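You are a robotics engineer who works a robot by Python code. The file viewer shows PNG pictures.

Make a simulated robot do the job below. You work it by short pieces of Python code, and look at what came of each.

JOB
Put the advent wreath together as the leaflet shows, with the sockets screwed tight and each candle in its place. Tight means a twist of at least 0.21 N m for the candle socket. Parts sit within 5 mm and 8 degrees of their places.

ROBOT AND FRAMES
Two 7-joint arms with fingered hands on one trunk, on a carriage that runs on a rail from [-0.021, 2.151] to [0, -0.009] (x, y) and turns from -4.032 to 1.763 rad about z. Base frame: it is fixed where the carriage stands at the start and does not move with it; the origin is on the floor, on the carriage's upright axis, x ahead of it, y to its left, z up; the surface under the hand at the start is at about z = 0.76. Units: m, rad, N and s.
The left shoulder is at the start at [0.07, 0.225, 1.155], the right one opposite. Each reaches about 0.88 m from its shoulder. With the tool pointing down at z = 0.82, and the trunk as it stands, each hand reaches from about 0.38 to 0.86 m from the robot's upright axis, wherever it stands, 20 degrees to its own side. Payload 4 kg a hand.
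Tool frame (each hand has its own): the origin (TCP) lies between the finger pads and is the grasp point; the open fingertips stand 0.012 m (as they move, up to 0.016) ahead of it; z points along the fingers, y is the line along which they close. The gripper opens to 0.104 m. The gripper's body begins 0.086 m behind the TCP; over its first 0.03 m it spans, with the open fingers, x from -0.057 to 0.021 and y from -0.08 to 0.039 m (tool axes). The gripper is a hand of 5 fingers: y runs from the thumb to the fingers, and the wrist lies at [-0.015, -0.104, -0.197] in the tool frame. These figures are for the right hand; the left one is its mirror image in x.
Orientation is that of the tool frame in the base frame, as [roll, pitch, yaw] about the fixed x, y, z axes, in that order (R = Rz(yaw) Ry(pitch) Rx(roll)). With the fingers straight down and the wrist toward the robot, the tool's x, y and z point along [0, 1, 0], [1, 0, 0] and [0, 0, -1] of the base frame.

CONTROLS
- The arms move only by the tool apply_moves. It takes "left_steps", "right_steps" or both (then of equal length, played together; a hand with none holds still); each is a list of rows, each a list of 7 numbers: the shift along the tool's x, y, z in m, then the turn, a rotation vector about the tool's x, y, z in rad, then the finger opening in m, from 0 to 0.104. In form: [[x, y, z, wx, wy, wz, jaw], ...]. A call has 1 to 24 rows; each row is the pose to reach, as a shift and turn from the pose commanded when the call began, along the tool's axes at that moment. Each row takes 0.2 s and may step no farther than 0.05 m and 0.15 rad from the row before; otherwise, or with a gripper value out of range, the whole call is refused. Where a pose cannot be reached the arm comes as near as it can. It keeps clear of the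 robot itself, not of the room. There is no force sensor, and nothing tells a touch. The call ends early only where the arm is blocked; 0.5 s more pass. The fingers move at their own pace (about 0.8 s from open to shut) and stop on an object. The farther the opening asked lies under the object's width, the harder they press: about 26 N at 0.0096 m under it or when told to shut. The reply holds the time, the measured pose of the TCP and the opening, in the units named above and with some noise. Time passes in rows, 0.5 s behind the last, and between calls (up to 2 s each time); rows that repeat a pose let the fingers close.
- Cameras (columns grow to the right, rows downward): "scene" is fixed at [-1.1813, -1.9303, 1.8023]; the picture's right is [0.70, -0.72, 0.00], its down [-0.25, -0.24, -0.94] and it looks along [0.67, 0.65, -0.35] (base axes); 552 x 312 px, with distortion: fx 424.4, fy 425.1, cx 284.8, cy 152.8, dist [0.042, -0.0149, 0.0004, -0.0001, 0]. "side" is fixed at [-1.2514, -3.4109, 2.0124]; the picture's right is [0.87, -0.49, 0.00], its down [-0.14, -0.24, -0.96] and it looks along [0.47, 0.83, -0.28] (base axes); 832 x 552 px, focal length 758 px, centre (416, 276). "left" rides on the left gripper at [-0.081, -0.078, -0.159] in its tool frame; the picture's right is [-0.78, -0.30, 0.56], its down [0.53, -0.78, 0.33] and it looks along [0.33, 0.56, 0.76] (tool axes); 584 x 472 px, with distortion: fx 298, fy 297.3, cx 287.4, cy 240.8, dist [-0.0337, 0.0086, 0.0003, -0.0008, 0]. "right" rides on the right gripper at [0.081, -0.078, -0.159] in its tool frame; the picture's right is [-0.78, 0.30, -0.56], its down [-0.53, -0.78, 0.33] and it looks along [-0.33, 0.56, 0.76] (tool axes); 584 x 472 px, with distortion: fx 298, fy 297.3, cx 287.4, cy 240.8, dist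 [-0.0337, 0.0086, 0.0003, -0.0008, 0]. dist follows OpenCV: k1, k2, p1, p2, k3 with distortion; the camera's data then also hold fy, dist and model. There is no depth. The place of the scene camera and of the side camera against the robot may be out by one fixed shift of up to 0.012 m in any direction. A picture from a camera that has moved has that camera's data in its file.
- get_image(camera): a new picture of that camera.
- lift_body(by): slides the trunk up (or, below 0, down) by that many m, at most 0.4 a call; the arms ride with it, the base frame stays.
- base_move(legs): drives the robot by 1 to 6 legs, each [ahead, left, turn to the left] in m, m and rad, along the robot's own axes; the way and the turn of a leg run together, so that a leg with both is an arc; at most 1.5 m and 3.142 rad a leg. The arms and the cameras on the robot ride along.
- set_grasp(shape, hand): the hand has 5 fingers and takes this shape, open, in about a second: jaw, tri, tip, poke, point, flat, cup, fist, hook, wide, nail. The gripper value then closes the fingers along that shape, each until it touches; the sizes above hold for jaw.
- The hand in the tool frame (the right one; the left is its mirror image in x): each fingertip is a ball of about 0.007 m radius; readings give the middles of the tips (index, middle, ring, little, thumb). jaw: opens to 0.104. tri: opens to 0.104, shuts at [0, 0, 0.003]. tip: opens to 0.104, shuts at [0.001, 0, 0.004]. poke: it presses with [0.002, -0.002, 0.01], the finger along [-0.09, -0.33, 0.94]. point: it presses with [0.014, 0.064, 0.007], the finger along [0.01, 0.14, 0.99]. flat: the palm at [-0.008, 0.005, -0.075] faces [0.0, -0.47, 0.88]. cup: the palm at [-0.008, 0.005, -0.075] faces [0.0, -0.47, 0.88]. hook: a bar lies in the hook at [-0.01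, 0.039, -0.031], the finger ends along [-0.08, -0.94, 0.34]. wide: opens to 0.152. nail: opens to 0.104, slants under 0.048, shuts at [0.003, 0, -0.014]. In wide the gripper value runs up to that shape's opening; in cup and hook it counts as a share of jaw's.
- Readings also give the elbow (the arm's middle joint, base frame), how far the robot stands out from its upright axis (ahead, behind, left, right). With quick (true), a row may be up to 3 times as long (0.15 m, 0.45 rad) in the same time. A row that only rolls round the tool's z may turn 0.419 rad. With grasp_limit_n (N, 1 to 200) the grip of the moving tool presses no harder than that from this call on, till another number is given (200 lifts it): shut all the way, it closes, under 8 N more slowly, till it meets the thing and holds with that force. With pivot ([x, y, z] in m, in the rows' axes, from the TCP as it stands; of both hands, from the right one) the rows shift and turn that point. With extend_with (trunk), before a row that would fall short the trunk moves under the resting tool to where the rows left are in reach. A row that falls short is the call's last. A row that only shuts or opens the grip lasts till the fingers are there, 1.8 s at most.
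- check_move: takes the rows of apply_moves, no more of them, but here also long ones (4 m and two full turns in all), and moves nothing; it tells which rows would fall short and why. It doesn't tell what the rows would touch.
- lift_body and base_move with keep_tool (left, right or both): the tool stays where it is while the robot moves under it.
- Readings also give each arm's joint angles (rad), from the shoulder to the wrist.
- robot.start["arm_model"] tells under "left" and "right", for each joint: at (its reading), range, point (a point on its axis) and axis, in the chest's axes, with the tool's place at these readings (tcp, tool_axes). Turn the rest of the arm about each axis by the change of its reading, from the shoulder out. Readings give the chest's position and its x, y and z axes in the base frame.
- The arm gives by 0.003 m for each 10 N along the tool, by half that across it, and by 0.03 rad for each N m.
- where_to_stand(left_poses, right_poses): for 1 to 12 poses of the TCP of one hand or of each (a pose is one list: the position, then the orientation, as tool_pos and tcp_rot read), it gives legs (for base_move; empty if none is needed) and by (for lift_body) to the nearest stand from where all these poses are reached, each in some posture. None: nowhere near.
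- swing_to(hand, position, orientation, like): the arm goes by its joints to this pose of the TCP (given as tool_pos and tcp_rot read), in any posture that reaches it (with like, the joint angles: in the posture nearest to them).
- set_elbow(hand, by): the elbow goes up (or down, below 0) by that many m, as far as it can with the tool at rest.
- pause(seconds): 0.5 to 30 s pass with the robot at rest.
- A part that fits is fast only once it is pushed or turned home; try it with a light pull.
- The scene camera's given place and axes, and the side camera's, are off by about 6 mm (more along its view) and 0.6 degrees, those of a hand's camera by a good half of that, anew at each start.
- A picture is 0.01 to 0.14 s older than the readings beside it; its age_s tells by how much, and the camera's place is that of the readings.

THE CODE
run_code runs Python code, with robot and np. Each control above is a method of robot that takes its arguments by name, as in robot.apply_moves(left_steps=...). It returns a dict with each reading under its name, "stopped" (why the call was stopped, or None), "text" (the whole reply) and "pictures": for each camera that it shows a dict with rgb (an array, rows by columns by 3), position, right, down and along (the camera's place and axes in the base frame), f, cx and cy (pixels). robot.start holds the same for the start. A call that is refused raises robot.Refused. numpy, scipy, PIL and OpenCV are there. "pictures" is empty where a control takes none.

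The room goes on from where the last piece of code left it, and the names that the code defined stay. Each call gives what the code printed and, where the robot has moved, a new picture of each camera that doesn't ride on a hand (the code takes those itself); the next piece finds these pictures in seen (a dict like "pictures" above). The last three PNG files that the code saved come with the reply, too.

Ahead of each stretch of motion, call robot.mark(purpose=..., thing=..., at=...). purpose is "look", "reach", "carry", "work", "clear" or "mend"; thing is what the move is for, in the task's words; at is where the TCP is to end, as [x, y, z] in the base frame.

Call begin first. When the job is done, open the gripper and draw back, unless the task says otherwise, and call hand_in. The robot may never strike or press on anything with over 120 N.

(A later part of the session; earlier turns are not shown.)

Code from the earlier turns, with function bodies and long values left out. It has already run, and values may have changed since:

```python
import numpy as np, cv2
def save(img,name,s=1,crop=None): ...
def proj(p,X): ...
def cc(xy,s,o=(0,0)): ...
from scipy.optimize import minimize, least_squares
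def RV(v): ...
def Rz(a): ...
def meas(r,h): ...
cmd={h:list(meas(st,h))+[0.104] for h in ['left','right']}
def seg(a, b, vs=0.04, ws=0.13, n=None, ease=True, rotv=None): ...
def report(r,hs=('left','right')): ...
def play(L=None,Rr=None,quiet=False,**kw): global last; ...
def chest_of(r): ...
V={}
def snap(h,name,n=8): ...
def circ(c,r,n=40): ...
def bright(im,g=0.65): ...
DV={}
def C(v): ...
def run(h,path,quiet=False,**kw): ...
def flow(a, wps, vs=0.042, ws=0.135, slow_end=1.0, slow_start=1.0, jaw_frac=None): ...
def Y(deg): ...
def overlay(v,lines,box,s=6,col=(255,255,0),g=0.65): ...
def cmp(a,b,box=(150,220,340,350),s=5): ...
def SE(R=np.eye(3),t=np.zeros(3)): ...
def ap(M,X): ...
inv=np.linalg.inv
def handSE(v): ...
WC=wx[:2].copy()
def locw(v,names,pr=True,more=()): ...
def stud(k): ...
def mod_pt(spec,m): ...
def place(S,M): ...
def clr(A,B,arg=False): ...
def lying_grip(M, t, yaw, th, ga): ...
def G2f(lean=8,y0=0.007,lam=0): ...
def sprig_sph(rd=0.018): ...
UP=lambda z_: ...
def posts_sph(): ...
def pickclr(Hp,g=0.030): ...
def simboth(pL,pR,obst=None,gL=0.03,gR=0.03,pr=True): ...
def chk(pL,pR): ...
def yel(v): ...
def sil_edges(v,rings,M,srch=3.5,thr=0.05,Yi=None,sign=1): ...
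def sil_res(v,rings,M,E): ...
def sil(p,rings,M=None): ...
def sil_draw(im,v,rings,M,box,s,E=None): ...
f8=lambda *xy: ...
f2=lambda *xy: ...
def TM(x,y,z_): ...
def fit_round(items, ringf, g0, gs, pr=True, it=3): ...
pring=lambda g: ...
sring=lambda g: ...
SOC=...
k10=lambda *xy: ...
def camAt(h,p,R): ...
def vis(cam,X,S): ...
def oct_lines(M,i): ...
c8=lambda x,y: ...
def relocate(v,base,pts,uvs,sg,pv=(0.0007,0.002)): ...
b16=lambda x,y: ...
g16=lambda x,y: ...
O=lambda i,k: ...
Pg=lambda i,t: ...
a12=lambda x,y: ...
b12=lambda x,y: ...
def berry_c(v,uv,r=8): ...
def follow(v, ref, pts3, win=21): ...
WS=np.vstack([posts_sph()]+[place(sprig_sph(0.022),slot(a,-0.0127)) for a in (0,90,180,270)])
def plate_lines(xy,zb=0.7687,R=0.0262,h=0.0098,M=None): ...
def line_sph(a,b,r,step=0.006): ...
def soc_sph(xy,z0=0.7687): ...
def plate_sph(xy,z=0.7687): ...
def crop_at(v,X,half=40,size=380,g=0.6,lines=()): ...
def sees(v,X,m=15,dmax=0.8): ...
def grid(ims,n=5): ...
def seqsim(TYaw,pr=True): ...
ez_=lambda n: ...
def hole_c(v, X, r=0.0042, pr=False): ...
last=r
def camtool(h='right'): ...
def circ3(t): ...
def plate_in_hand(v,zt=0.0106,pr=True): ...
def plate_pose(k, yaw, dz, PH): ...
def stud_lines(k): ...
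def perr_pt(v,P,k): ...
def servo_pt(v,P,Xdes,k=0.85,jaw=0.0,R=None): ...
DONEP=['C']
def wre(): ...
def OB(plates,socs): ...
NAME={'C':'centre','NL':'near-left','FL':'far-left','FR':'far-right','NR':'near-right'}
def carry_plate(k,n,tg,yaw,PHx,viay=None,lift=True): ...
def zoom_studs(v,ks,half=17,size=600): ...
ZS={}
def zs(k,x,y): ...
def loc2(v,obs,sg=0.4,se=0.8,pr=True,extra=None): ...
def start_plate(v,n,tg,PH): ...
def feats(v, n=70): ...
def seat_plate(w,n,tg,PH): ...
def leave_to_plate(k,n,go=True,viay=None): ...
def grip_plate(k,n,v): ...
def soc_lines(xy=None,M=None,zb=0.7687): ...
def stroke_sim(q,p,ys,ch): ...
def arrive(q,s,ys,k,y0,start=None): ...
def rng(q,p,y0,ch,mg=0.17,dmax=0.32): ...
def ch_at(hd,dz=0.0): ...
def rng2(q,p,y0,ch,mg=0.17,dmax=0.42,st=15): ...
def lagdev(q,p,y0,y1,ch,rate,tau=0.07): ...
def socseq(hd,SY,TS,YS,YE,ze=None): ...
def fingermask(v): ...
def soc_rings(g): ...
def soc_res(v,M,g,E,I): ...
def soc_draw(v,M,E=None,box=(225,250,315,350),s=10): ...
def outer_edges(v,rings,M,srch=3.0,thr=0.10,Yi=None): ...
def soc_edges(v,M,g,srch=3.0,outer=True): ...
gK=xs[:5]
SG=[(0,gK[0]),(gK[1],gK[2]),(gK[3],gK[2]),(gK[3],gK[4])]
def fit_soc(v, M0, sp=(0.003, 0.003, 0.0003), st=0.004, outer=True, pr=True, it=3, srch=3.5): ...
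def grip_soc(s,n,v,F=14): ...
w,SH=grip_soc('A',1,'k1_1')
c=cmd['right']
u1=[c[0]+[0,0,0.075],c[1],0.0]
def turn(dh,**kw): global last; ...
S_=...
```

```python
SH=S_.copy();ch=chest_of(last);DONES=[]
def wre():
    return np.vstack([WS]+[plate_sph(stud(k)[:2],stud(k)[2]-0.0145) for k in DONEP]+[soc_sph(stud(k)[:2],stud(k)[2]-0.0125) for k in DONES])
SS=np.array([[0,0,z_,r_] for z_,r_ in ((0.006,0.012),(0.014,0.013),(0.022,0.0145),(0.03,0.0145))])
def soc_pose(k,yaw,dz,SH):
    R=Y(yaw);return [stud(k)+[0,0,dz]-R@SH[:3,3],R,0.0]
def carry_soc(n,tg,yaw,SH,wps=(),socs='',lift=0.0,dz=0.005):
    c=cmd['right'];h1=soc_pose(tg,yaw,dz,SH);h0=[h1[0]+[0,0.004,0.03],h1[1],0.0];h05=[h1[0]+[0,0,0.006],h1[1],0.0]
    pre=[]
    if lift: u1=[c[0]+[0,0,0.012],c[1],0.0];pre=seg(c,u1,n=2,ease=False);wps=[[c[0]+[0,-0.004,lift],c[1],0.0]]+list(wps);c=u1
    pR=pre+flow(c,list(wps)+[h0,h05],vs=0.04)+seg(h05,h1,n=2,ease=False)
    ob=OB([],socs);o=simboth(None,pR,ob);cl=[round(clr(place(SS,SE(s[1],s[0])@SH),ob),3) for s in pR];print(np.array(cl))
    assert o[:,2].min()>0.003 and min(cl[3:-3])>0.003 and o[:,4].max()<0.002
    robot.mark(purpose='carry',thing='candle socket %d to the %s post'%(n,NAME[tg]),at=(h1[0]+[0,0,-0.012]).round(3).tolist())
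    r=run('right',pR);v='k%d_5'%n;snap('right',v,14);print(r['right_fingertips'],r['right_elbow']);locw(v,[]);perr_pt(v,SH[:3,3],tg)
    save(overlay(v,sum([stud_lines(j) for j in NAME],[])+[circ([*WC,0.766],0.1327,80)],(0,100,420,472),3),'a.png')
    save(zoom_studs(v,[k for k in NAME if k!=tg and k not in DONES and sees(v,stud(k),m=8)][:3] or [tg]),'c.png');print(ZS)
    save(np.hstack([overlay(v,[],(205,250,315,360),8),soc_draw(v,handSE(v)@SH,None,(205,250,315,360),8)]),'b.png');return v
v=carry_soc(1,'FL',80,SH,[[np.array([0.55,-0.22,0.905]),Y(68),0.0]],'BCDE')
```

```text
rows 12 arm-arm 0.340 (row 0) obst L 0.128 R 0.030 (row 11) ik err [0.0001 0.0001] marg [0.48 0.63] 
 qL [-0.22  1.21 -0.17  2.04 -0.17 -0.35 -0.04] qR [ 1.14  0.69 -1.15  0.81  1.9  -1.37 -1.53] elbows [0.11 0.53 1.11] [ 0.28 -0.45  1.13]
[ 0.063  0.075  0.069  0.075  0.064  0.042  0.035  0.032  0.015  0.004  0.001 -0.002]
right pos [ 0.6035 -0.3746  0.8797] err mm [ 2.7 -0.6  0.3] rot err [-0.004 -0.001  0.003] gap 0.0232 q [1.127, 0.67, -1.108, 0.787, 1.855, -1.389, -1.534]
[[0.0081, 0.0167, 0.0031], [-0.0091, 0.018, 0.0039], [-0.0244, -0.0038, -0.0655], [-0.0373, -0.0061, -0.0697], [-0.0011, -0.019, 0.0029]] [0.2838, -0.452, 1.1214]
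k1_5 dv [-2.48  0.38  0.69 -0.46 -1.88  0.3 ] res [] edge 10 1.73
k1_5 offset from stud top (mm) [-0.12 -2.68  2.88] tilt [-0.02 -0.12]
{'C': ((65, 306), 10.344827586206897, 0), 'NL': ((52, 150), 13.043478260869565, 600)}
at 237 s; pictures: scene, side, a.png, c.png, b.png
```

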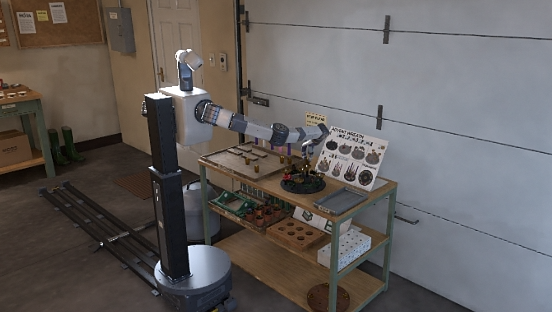

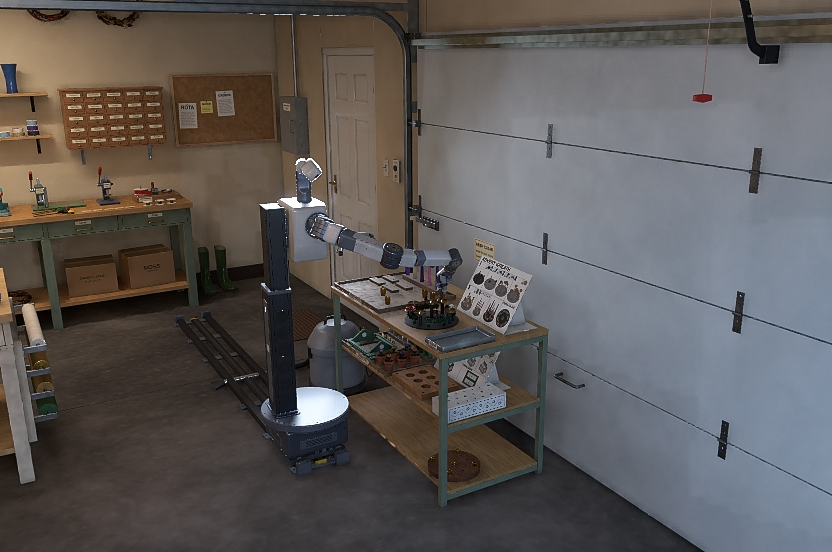

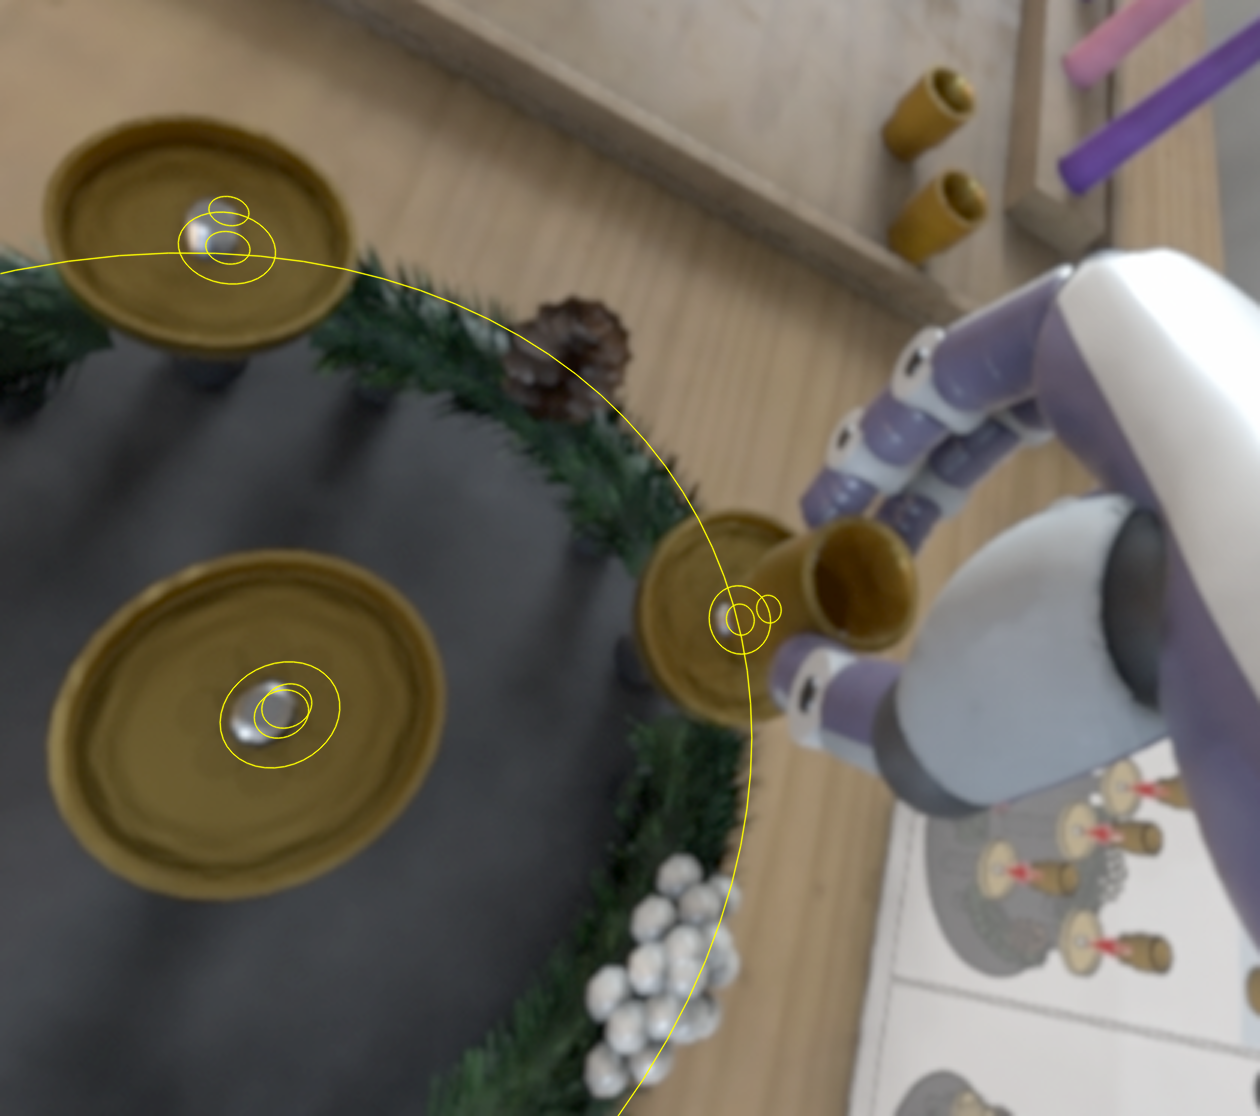

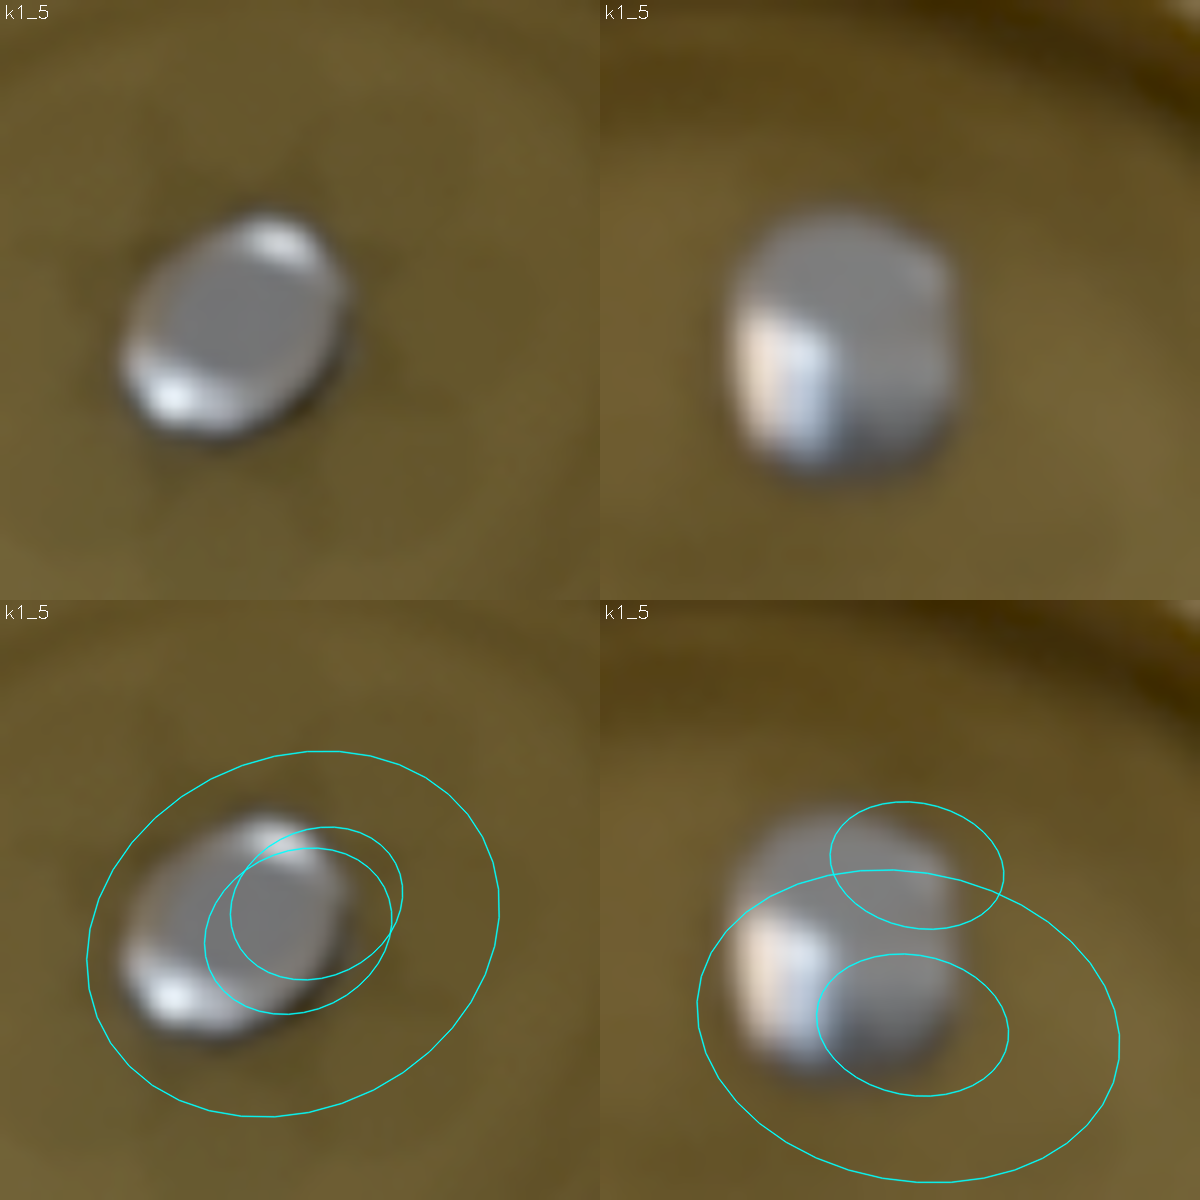

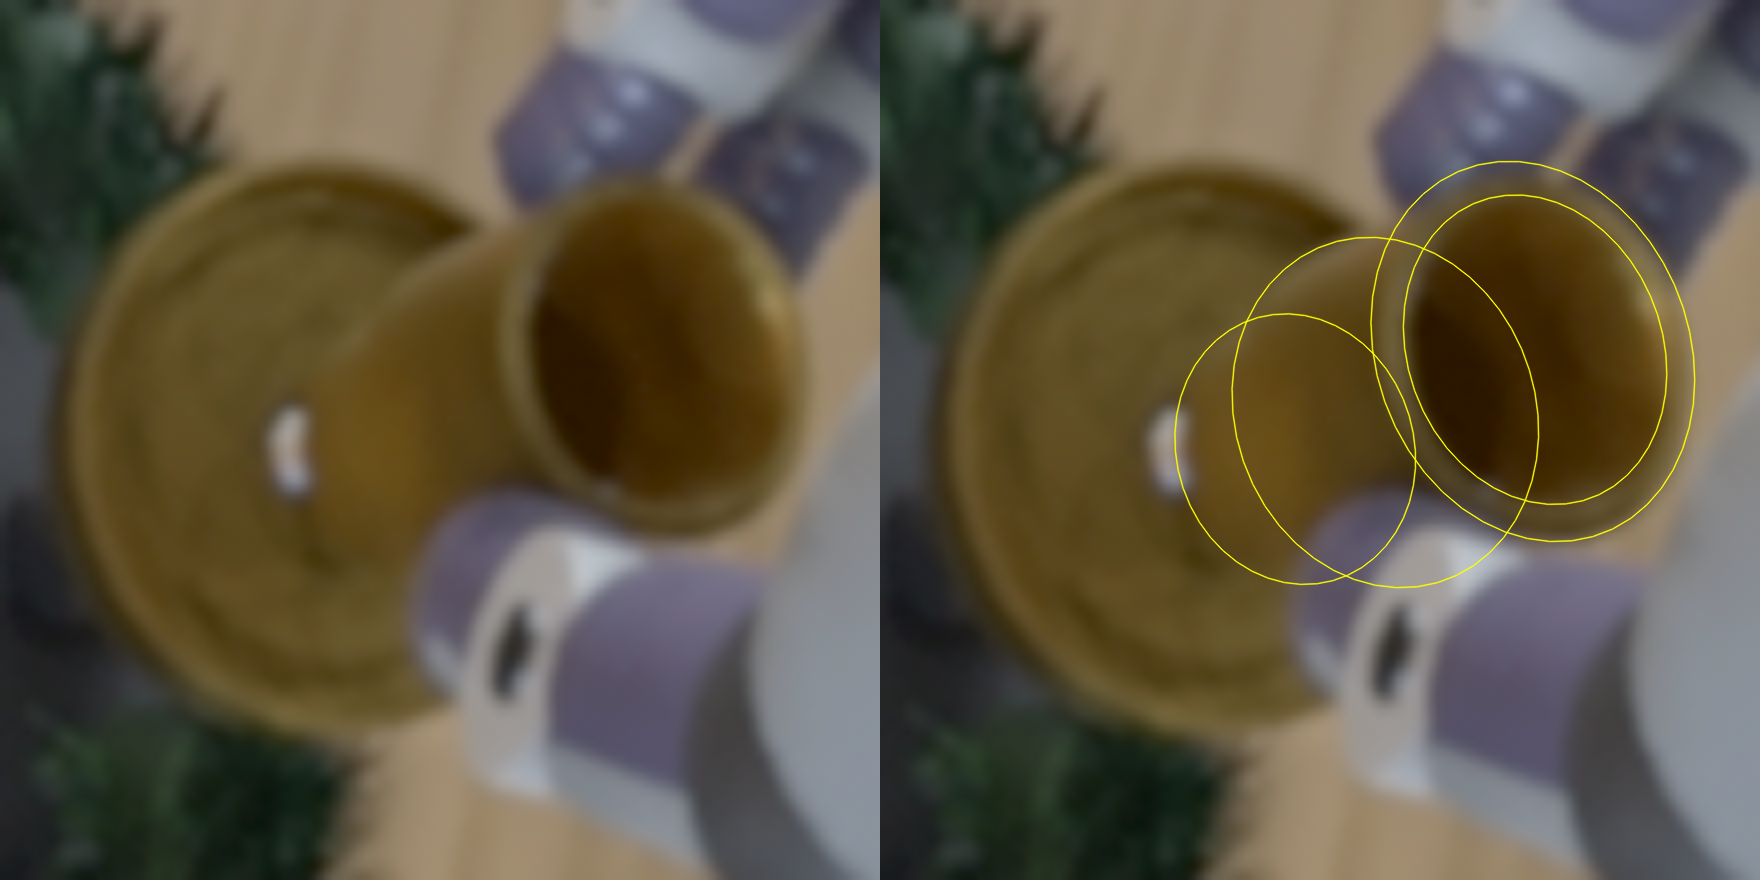

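```python
def loc3(v,obs,pr=True,pv=(0.0012,0.0025),base=None):
    b=np.zeros(6) if base is None else base;X=np.array([o[0] for o in obs]);U=np.array([o[1] for o in obs]);sg=np.array([o[2] for o in obs])
    d,res=relocate(v,b,X,U,sg,pv=pv)
    if pr: print(v,'dv',np.round(DV[v]*1e3,2),'res',np.round(res,2).tolist())
def stud_near(v,k):
    d=C(v)['position'][:2]-stud(k)[:2];return stud(k)+np.r_[0.0042*d/np.linalg.norm(d),-0.0125]
b8=lambda x,y:cc((x,y),8,(205,250))
obsS=[(stud('C'),zs('C',237,317),0.35),(stud('NL'),zs('NL',838,272),0.45)]
loc3(v,obsS);print(proj(C(v),stud_near(v,'FL')),b8(268,452))
loc3(v,obsS+[(stud_near(v,'FL'),b8(268,452),0.6)])
M,E=fit_soc(v,handSE(v)@SH,sp=(0.001,0.001,0.0002),st=0.015,outer=False);S_=inv(handSE(v))@M;print('foot in hand',np.round(S_[:3,3]*1e3,2),'axis',np.round(np.degrees(S_[:2,2]),2))
perr_pt(v,S_[:3,3],'FL');perr_pt(v,SH[:3,3],'FL')
pl=lambda k:plate_lines(stud(k)[:2],zb=stud(k)[2]-0.0145,R=0.0266,h=0.008)[:2]
save(np.hstack([overlay(v,pl('FL')+stud_lines('FL'),(205,250,315,360),8),soc_draw(v,M,E,(205,250,315,360),8)]),'b.png')
save(cmp('k1_4',v,(225,240,335,360),7),'a.png')
```

```text
k1_5 dv [ 0.52 -0.1   1.    0.14  0.54 -0.44] res [[0.04, -0.04], [-0.05, 0.08]]
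[[238.6597 308.0001]] (238.0625, 306.0625)
k1_5 dv [ 0.71 -0.24  0.69 -1.02  0.87 -0.12] res [[0.05, -0.26], [-0.21, 0.11], [0.35, 1.68]]
k1_5 fit d [ 0.66  0.01 -0.02] tilt [ 0.28 -0.09] n 0 24 med 0.39
foot in hand [-2.25  0.62 33.42] axis [1.24 0.74]
k1_5 offset from stud top (mm) [ 3.51 -1.49  5.13] tilt [ 0.14 -0.09]
k1_5 offset from stud top (mm) [ 2.8  -1.65  5.13] tilt [ 0.14 -0.09]
at 237 s; pictures: b.png, a.png
```

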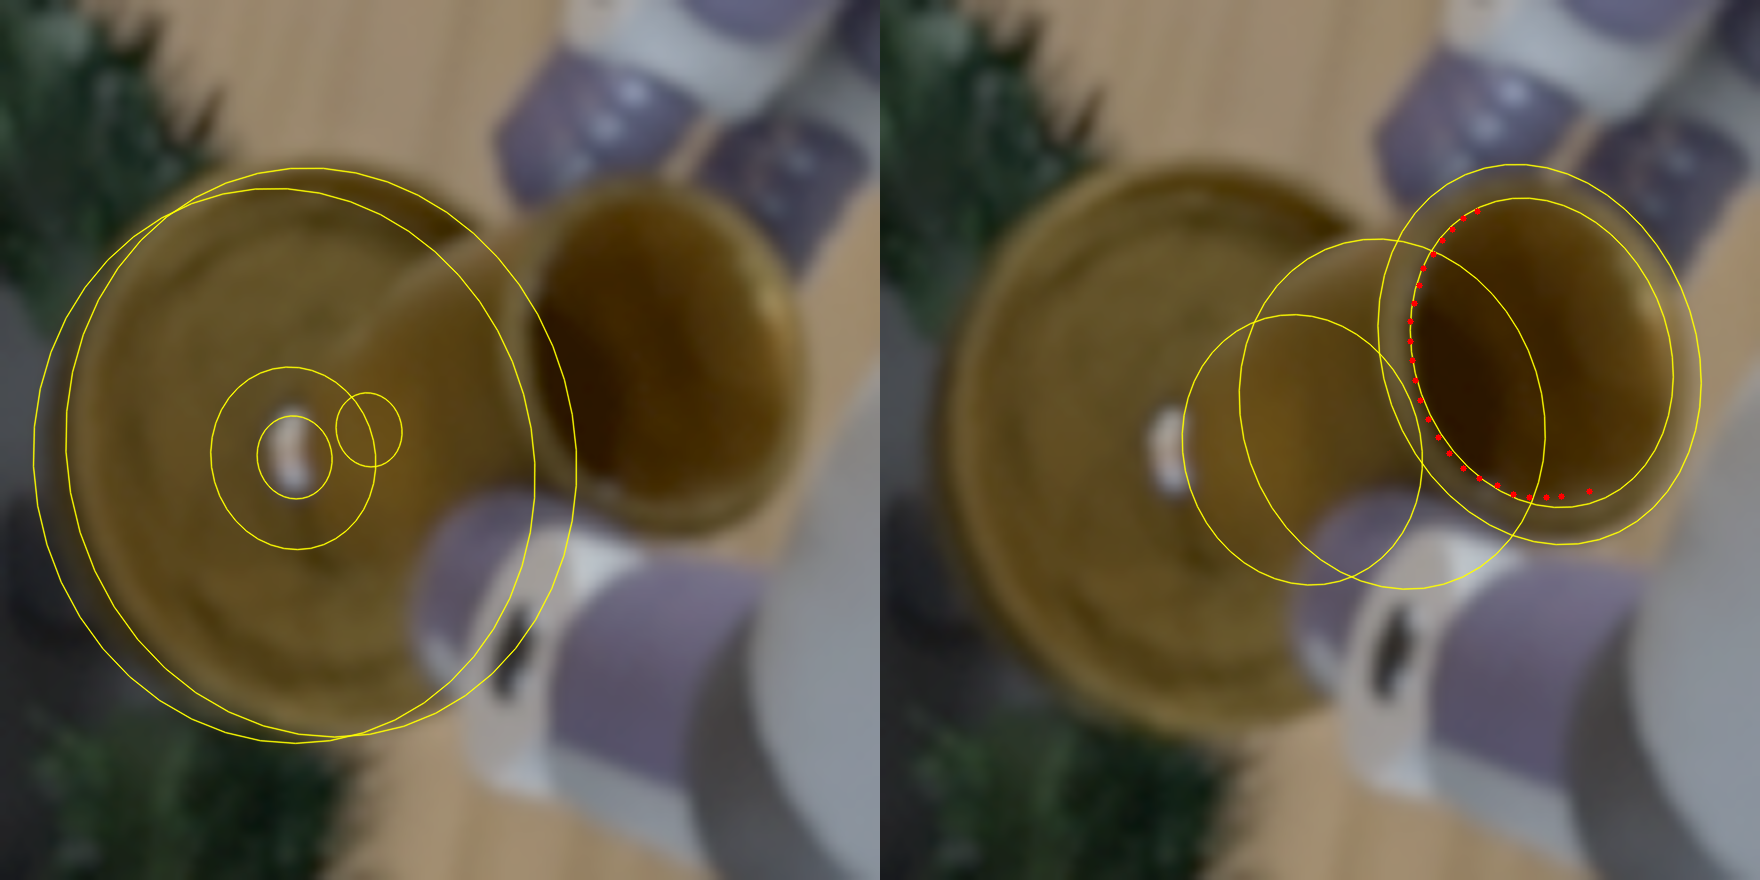

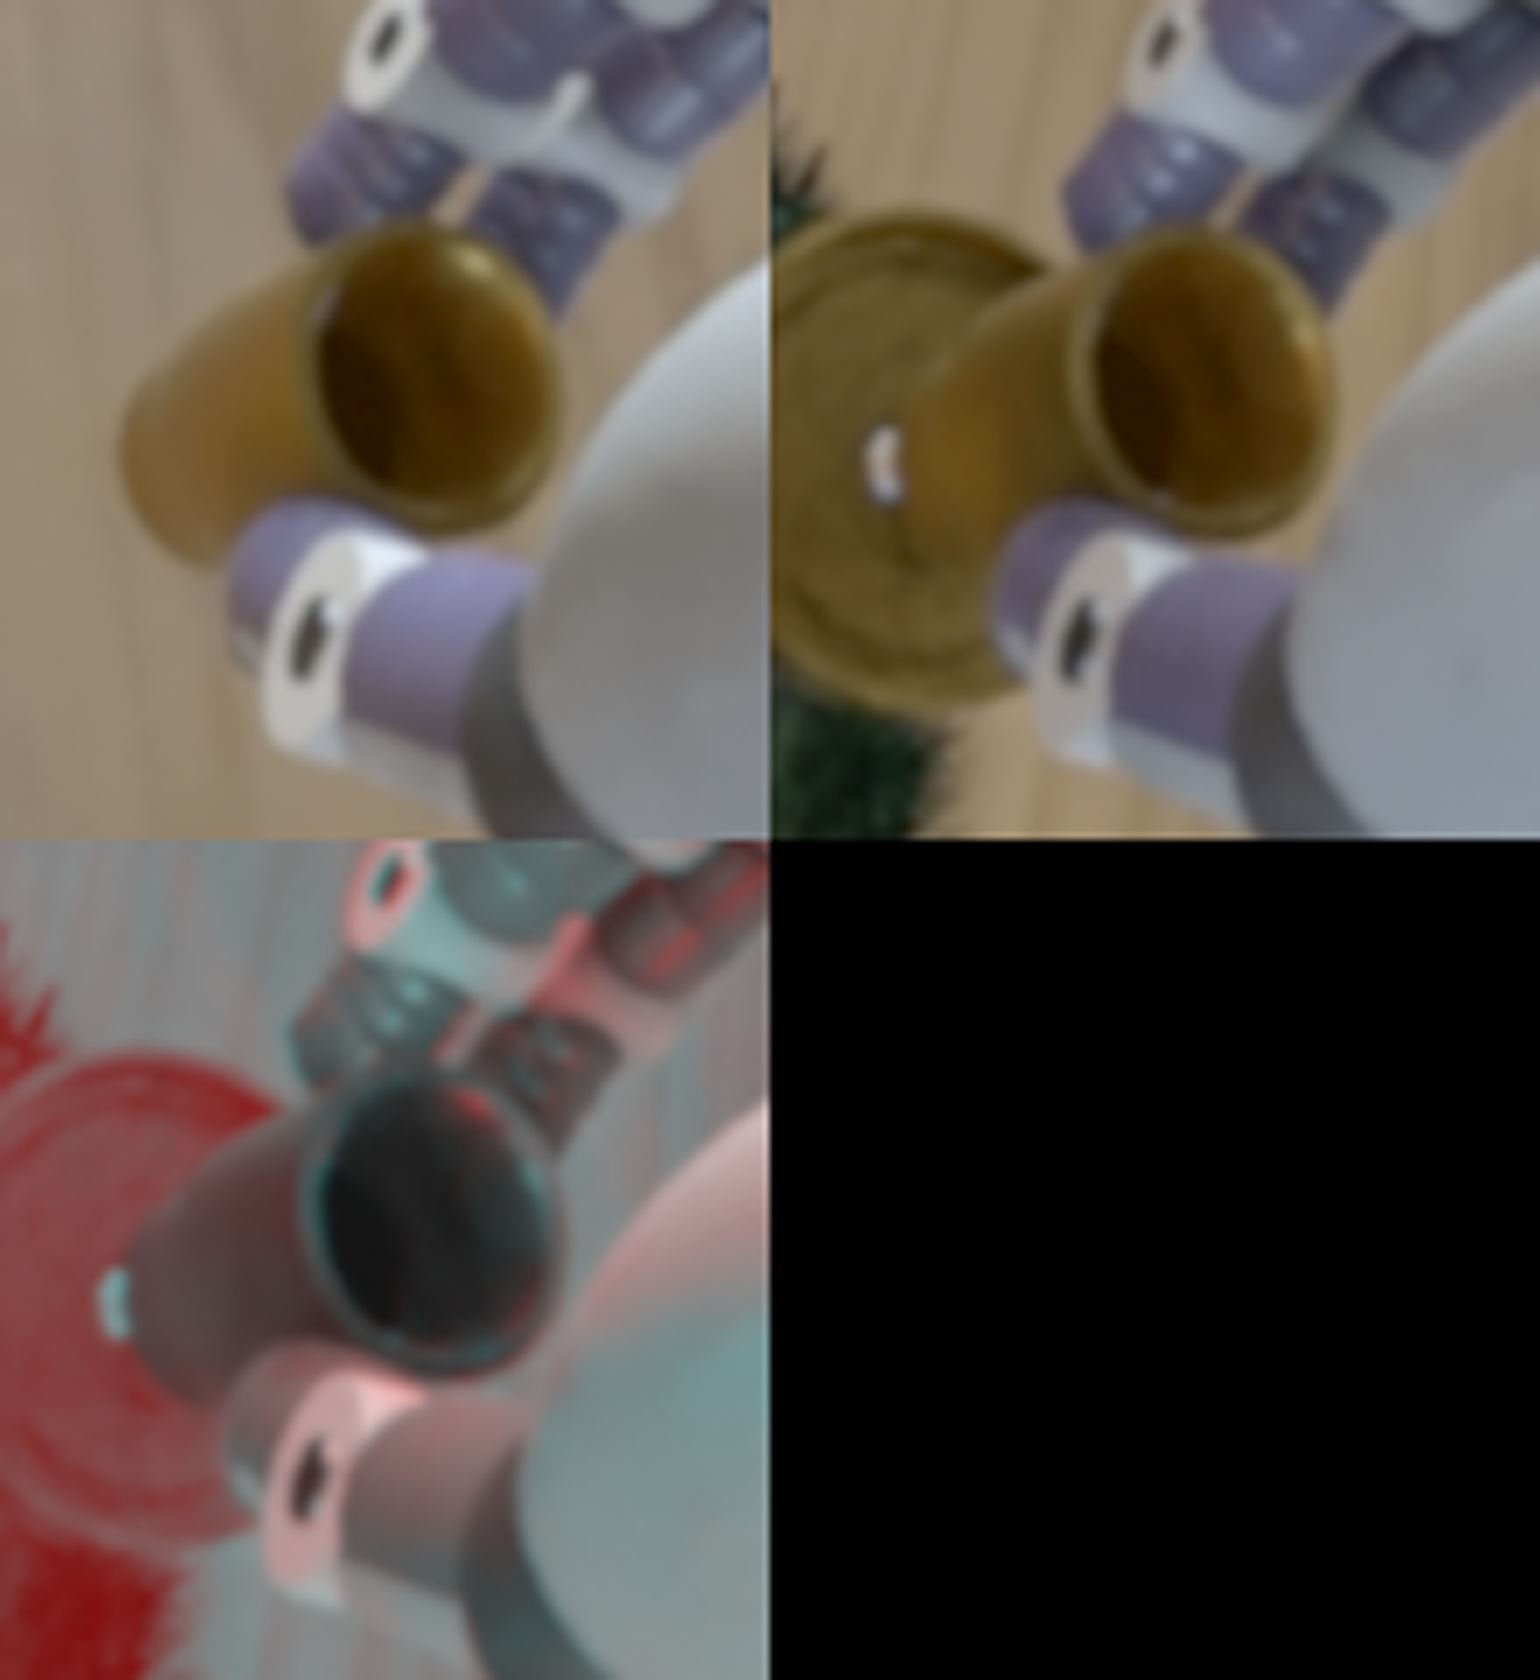

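```python
import inspect
print(SG, gK)
v='k1_5'
save(bright(V[v]['rgb']),'a.png',2)
save(np.hstack([overlay(v,[],(205,250,315,360),8),overlay(v,soc_lines(M=handSE(v)@S_)+stud_lines('FL'),(205,250,315,360),8)]),'b.png')
```

```text
[(0, np.float64(0.012253368464762215)), (np.float64(0.016775210723876784), np.float64(0.015001717146892605)), (np.float64(0.039933552200915344), np.float64(0.015001717146892605)), (np.float64(0.039933552200915344), np.float64(0.012214676073121624))] [0.0123 0.0168 0.015  0.0399 0.0122]
at 237 s; pictures: a.png, b.png
```

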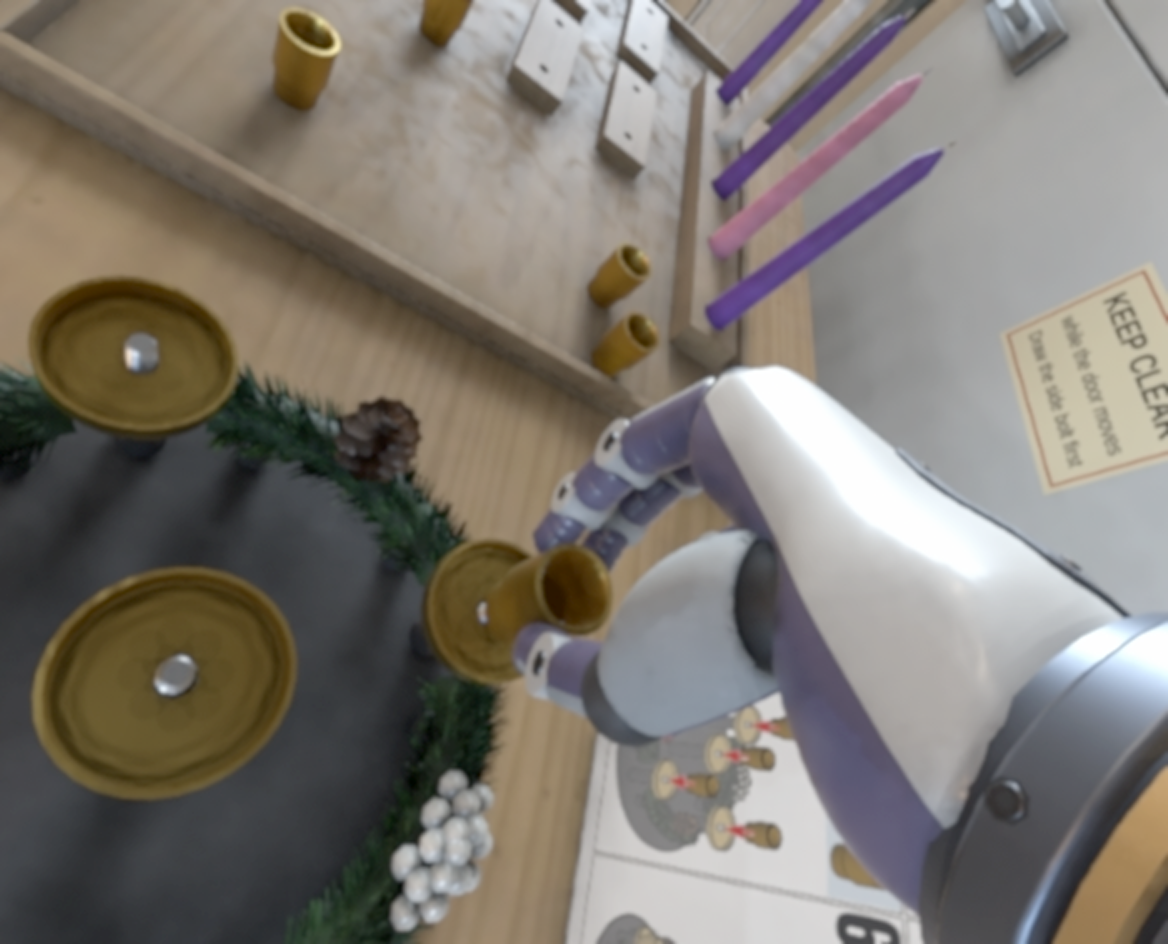

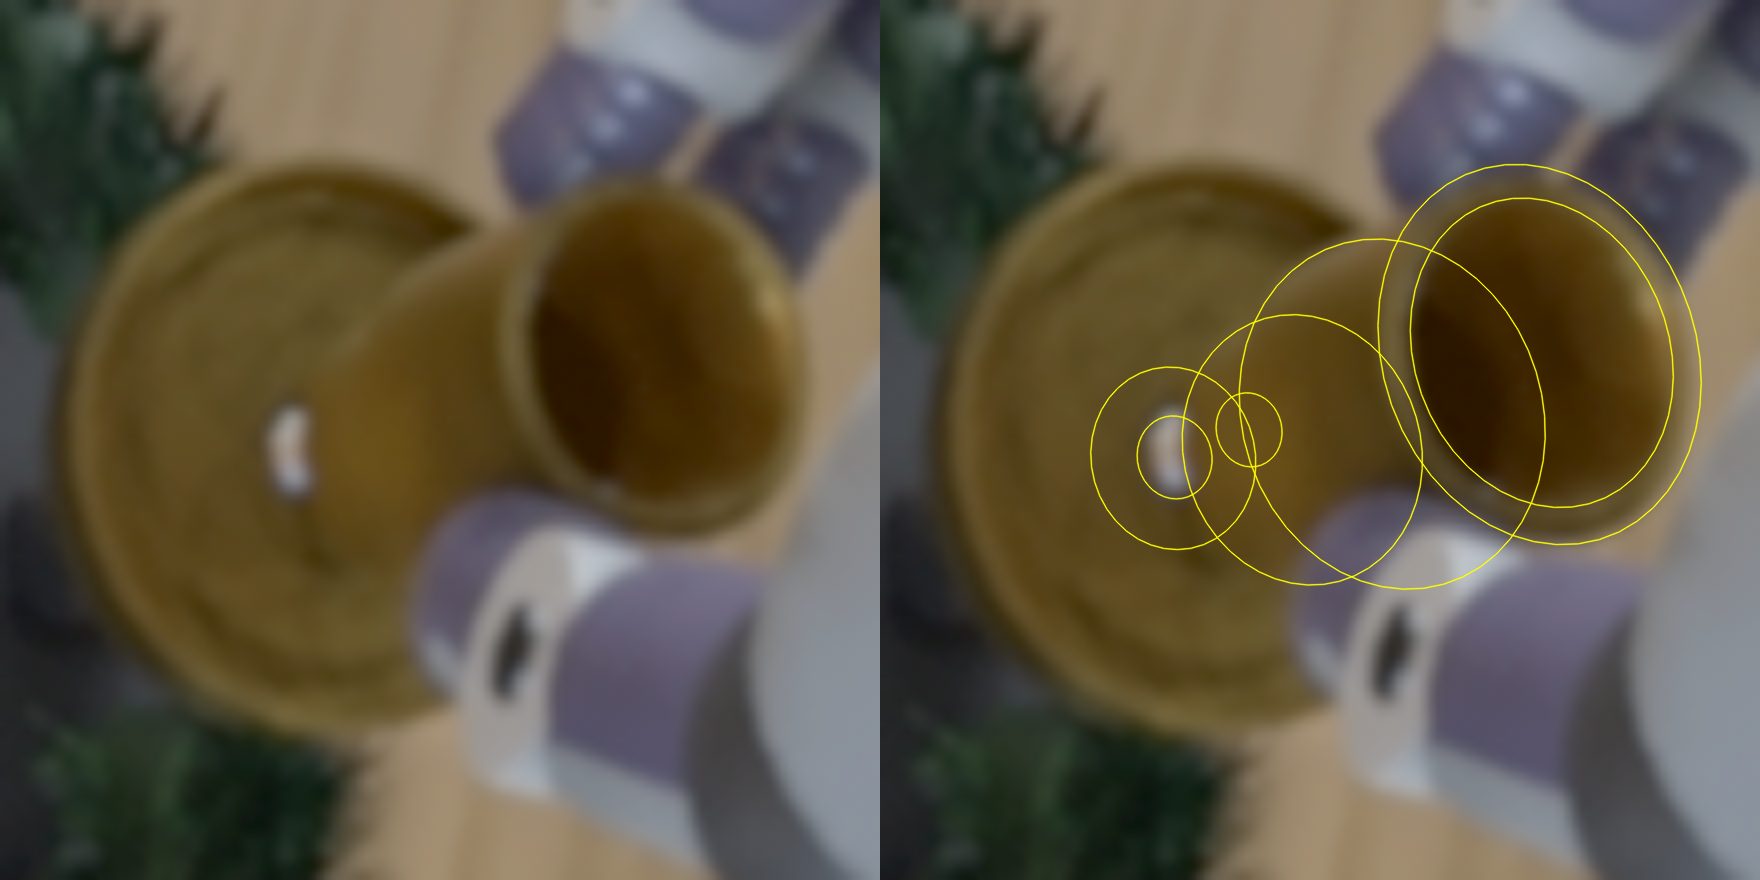

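```python
v='k1_5';F5=feats(v);print(len(F5))
e=perr_pt(v,S_[:3,3],'FL')
g=servo_pt(v,S_[:3,3],stud('FL')+[0.0002,0.0003,0.002],k=0.7);print(g[0],cmd['right'][0])
robot.mark(purpose='carry',thing='candle socket 1 onto the far-left stud',at=[0.6005,-0.373,0.875])
r=play(Rr=seg(cmd['right'],g,n=2,ease=False))
w='k1_6';snap('right',w,12);follow(w,v,F5);perr_pt(w,S_[:3,3],'FL')
M,E=fit_soc(w,handSE(w)@S_,sp=(0.001,0.001,0.0003),st=0.01);print((inv(handSE(w))@M)[:3,3]*1e3,(M[:3,3]-stud('FL'))*1e3)
save(np.hstack([overlay(w,[],(205,250,315,360),8),overlay(w,soc_lines(M=handSE(w)@S_)+stud_lines('FL')+plate_lines(stud('FL')[:2],stud('FL')[2]-0.0145,R=0.0266,h=0.008),(205,250,315,360),8)]),'b.png')
```

```text
26
k1_5 offset from stud top (mm) [ 3.51 -1.49  5.13] tilt [ 0.14 -0.09]
[ 0.5983 -0.3727  0.8763] [ 0.6008 -0.374   0.8794]
right pos [ 0.6013 -0.3758  0.8777] err mm [ 3.  -3.1  1.4] rot err [-0.004 -0.003  0.001] gap 0.0232 q [1.119, 0.675, -1.107, 0.799, 1.855, -1.382, -1.532]
k1_6 n 26 d [ 0.16 -0.38  1.05 -0.07 -3.02  4.21] med res 0.1
k1_6 offset from stud top (mm) [ 1.43 -1.66  3.06] tilt [ 0.1  -0.03]
k1_6 fit d [-0.16 -1.34 -0.02] tilt [-4.7   0.48] n 17 22 med 0.41
[-2.495  -3.1953 33.2807] [ 1.0048 -5.4564  3.2069]
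at 238 s; pictures: scene, side, b.png
```

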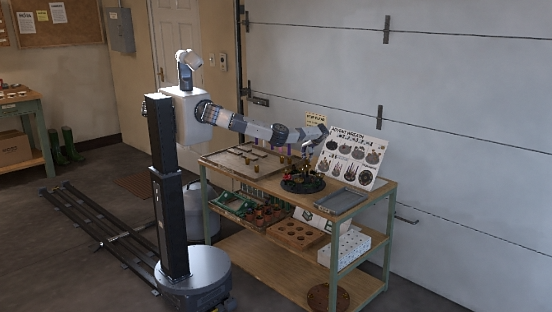

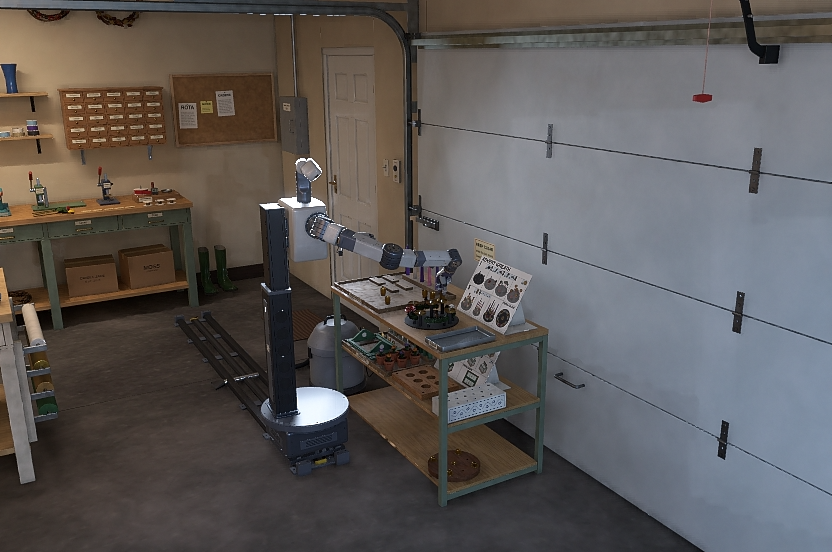

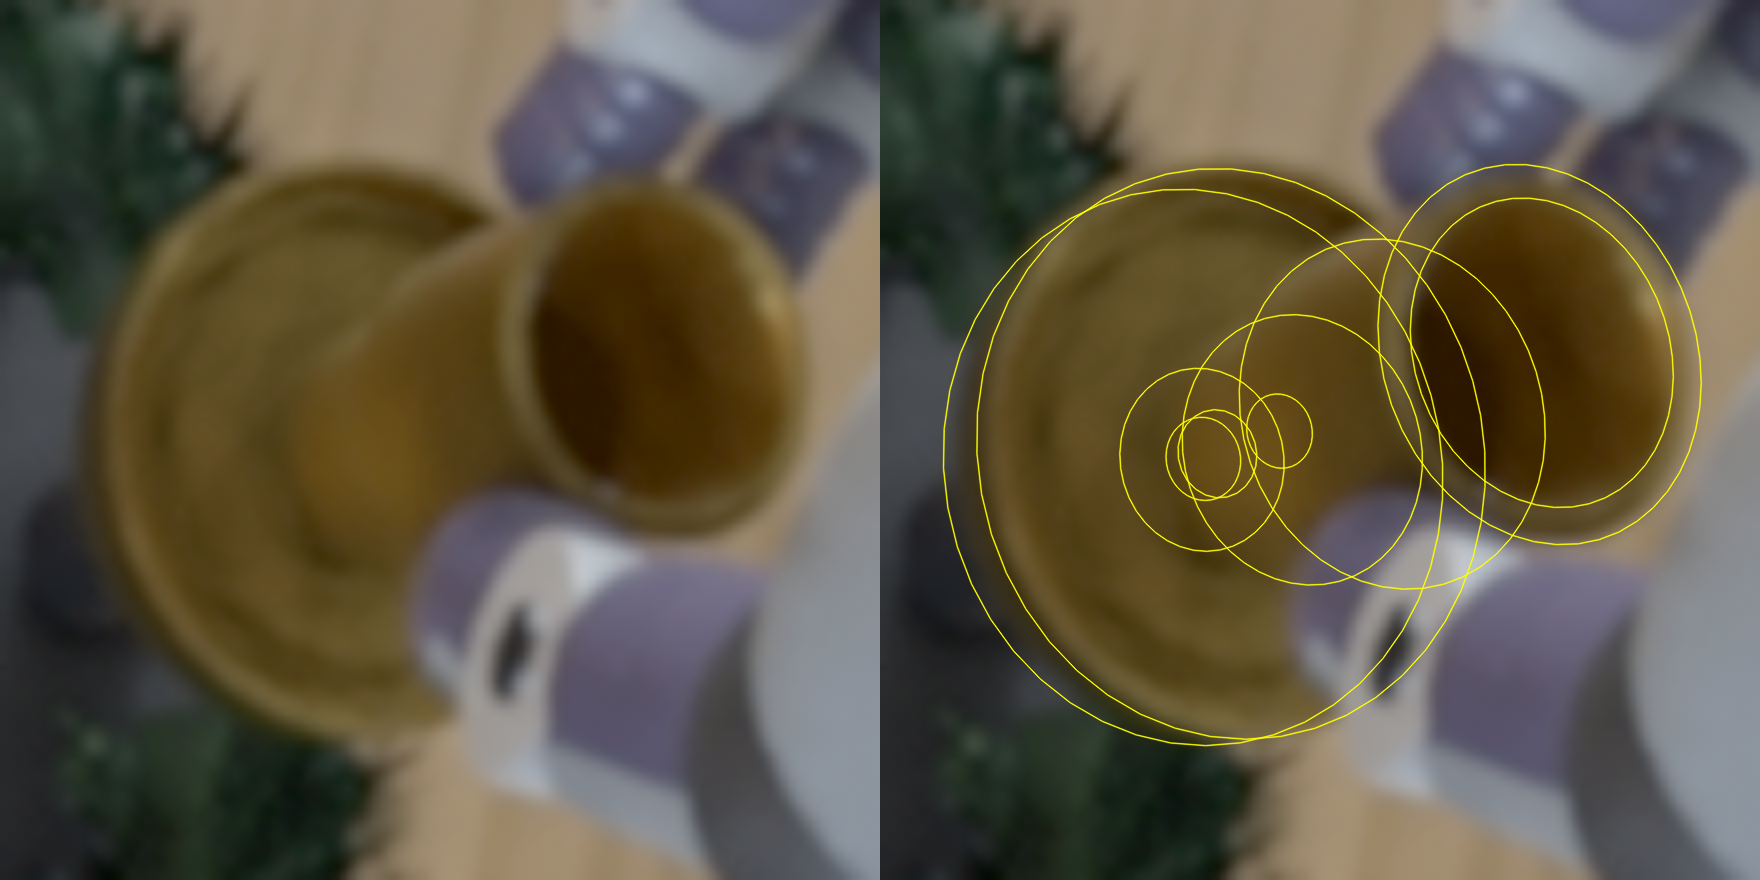

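```python
v='k1_6'
c=cmd['right'];g1=[c[0]+[-0.0012,0.0016,-0.0015],c[1],0.0];g2=[g1[0]+[0,0,-0.0045],c[1],0.0]
robot.mark(purpose='carry',thing='candle socket 1 onto the far-left stud',at=[0.6005,-0.373,0.872])
r=play(Rr=seg(c,g1,n=2,ease=False)+seg(g1,g2,n=3,ease=False))
w='k1_7';snap('right',w,12);follow(w,v,F5);perr_pt(w,S_[:3,3],'FL');print(r['right_fingertips'])
save(np.hstack([overlay(w,[],(205,250,315,360),8),overlay(w,soc_lines(M=handSE(w)@S_)+plate_lines(stud('FL')[:2],stud('FL')[2]-0.0145,R=0.0266,h=0.008),(205,250,315,360),8)]),'b.png')
save(cmp(v,w,(205,230,335,360),6),'c.png')
```

```text
right pos [ 0.6011 -0.3747  0.8724] err mm [ 4.  -3.6  2.1] rot err [-0.004 -0.003  0.001] gap 0.0229 q [1.11, 0.675, -1.105, 0.801, 1.854, -1.375, -1.536]
k1_7 n 22 d [-0.31 -0.12 -1.66  0.93  1.51  0.01] med res 0.1
k1_7 offset from stud top (mm) [ 0.52 -0.39 -1.91] tilt [ 0.04 -0.11]
[[0.0081, 0.0167, 0.0031], [-0.0087, 0.0182, 0.0029], [-0.0244, -0.0038, -0.0655], [-0.0373, -0.0061, -0.0697], [0.0008, -0.0184, 0.0036]]
at 239 s; pictures: scene, side, b.png, c.png
```

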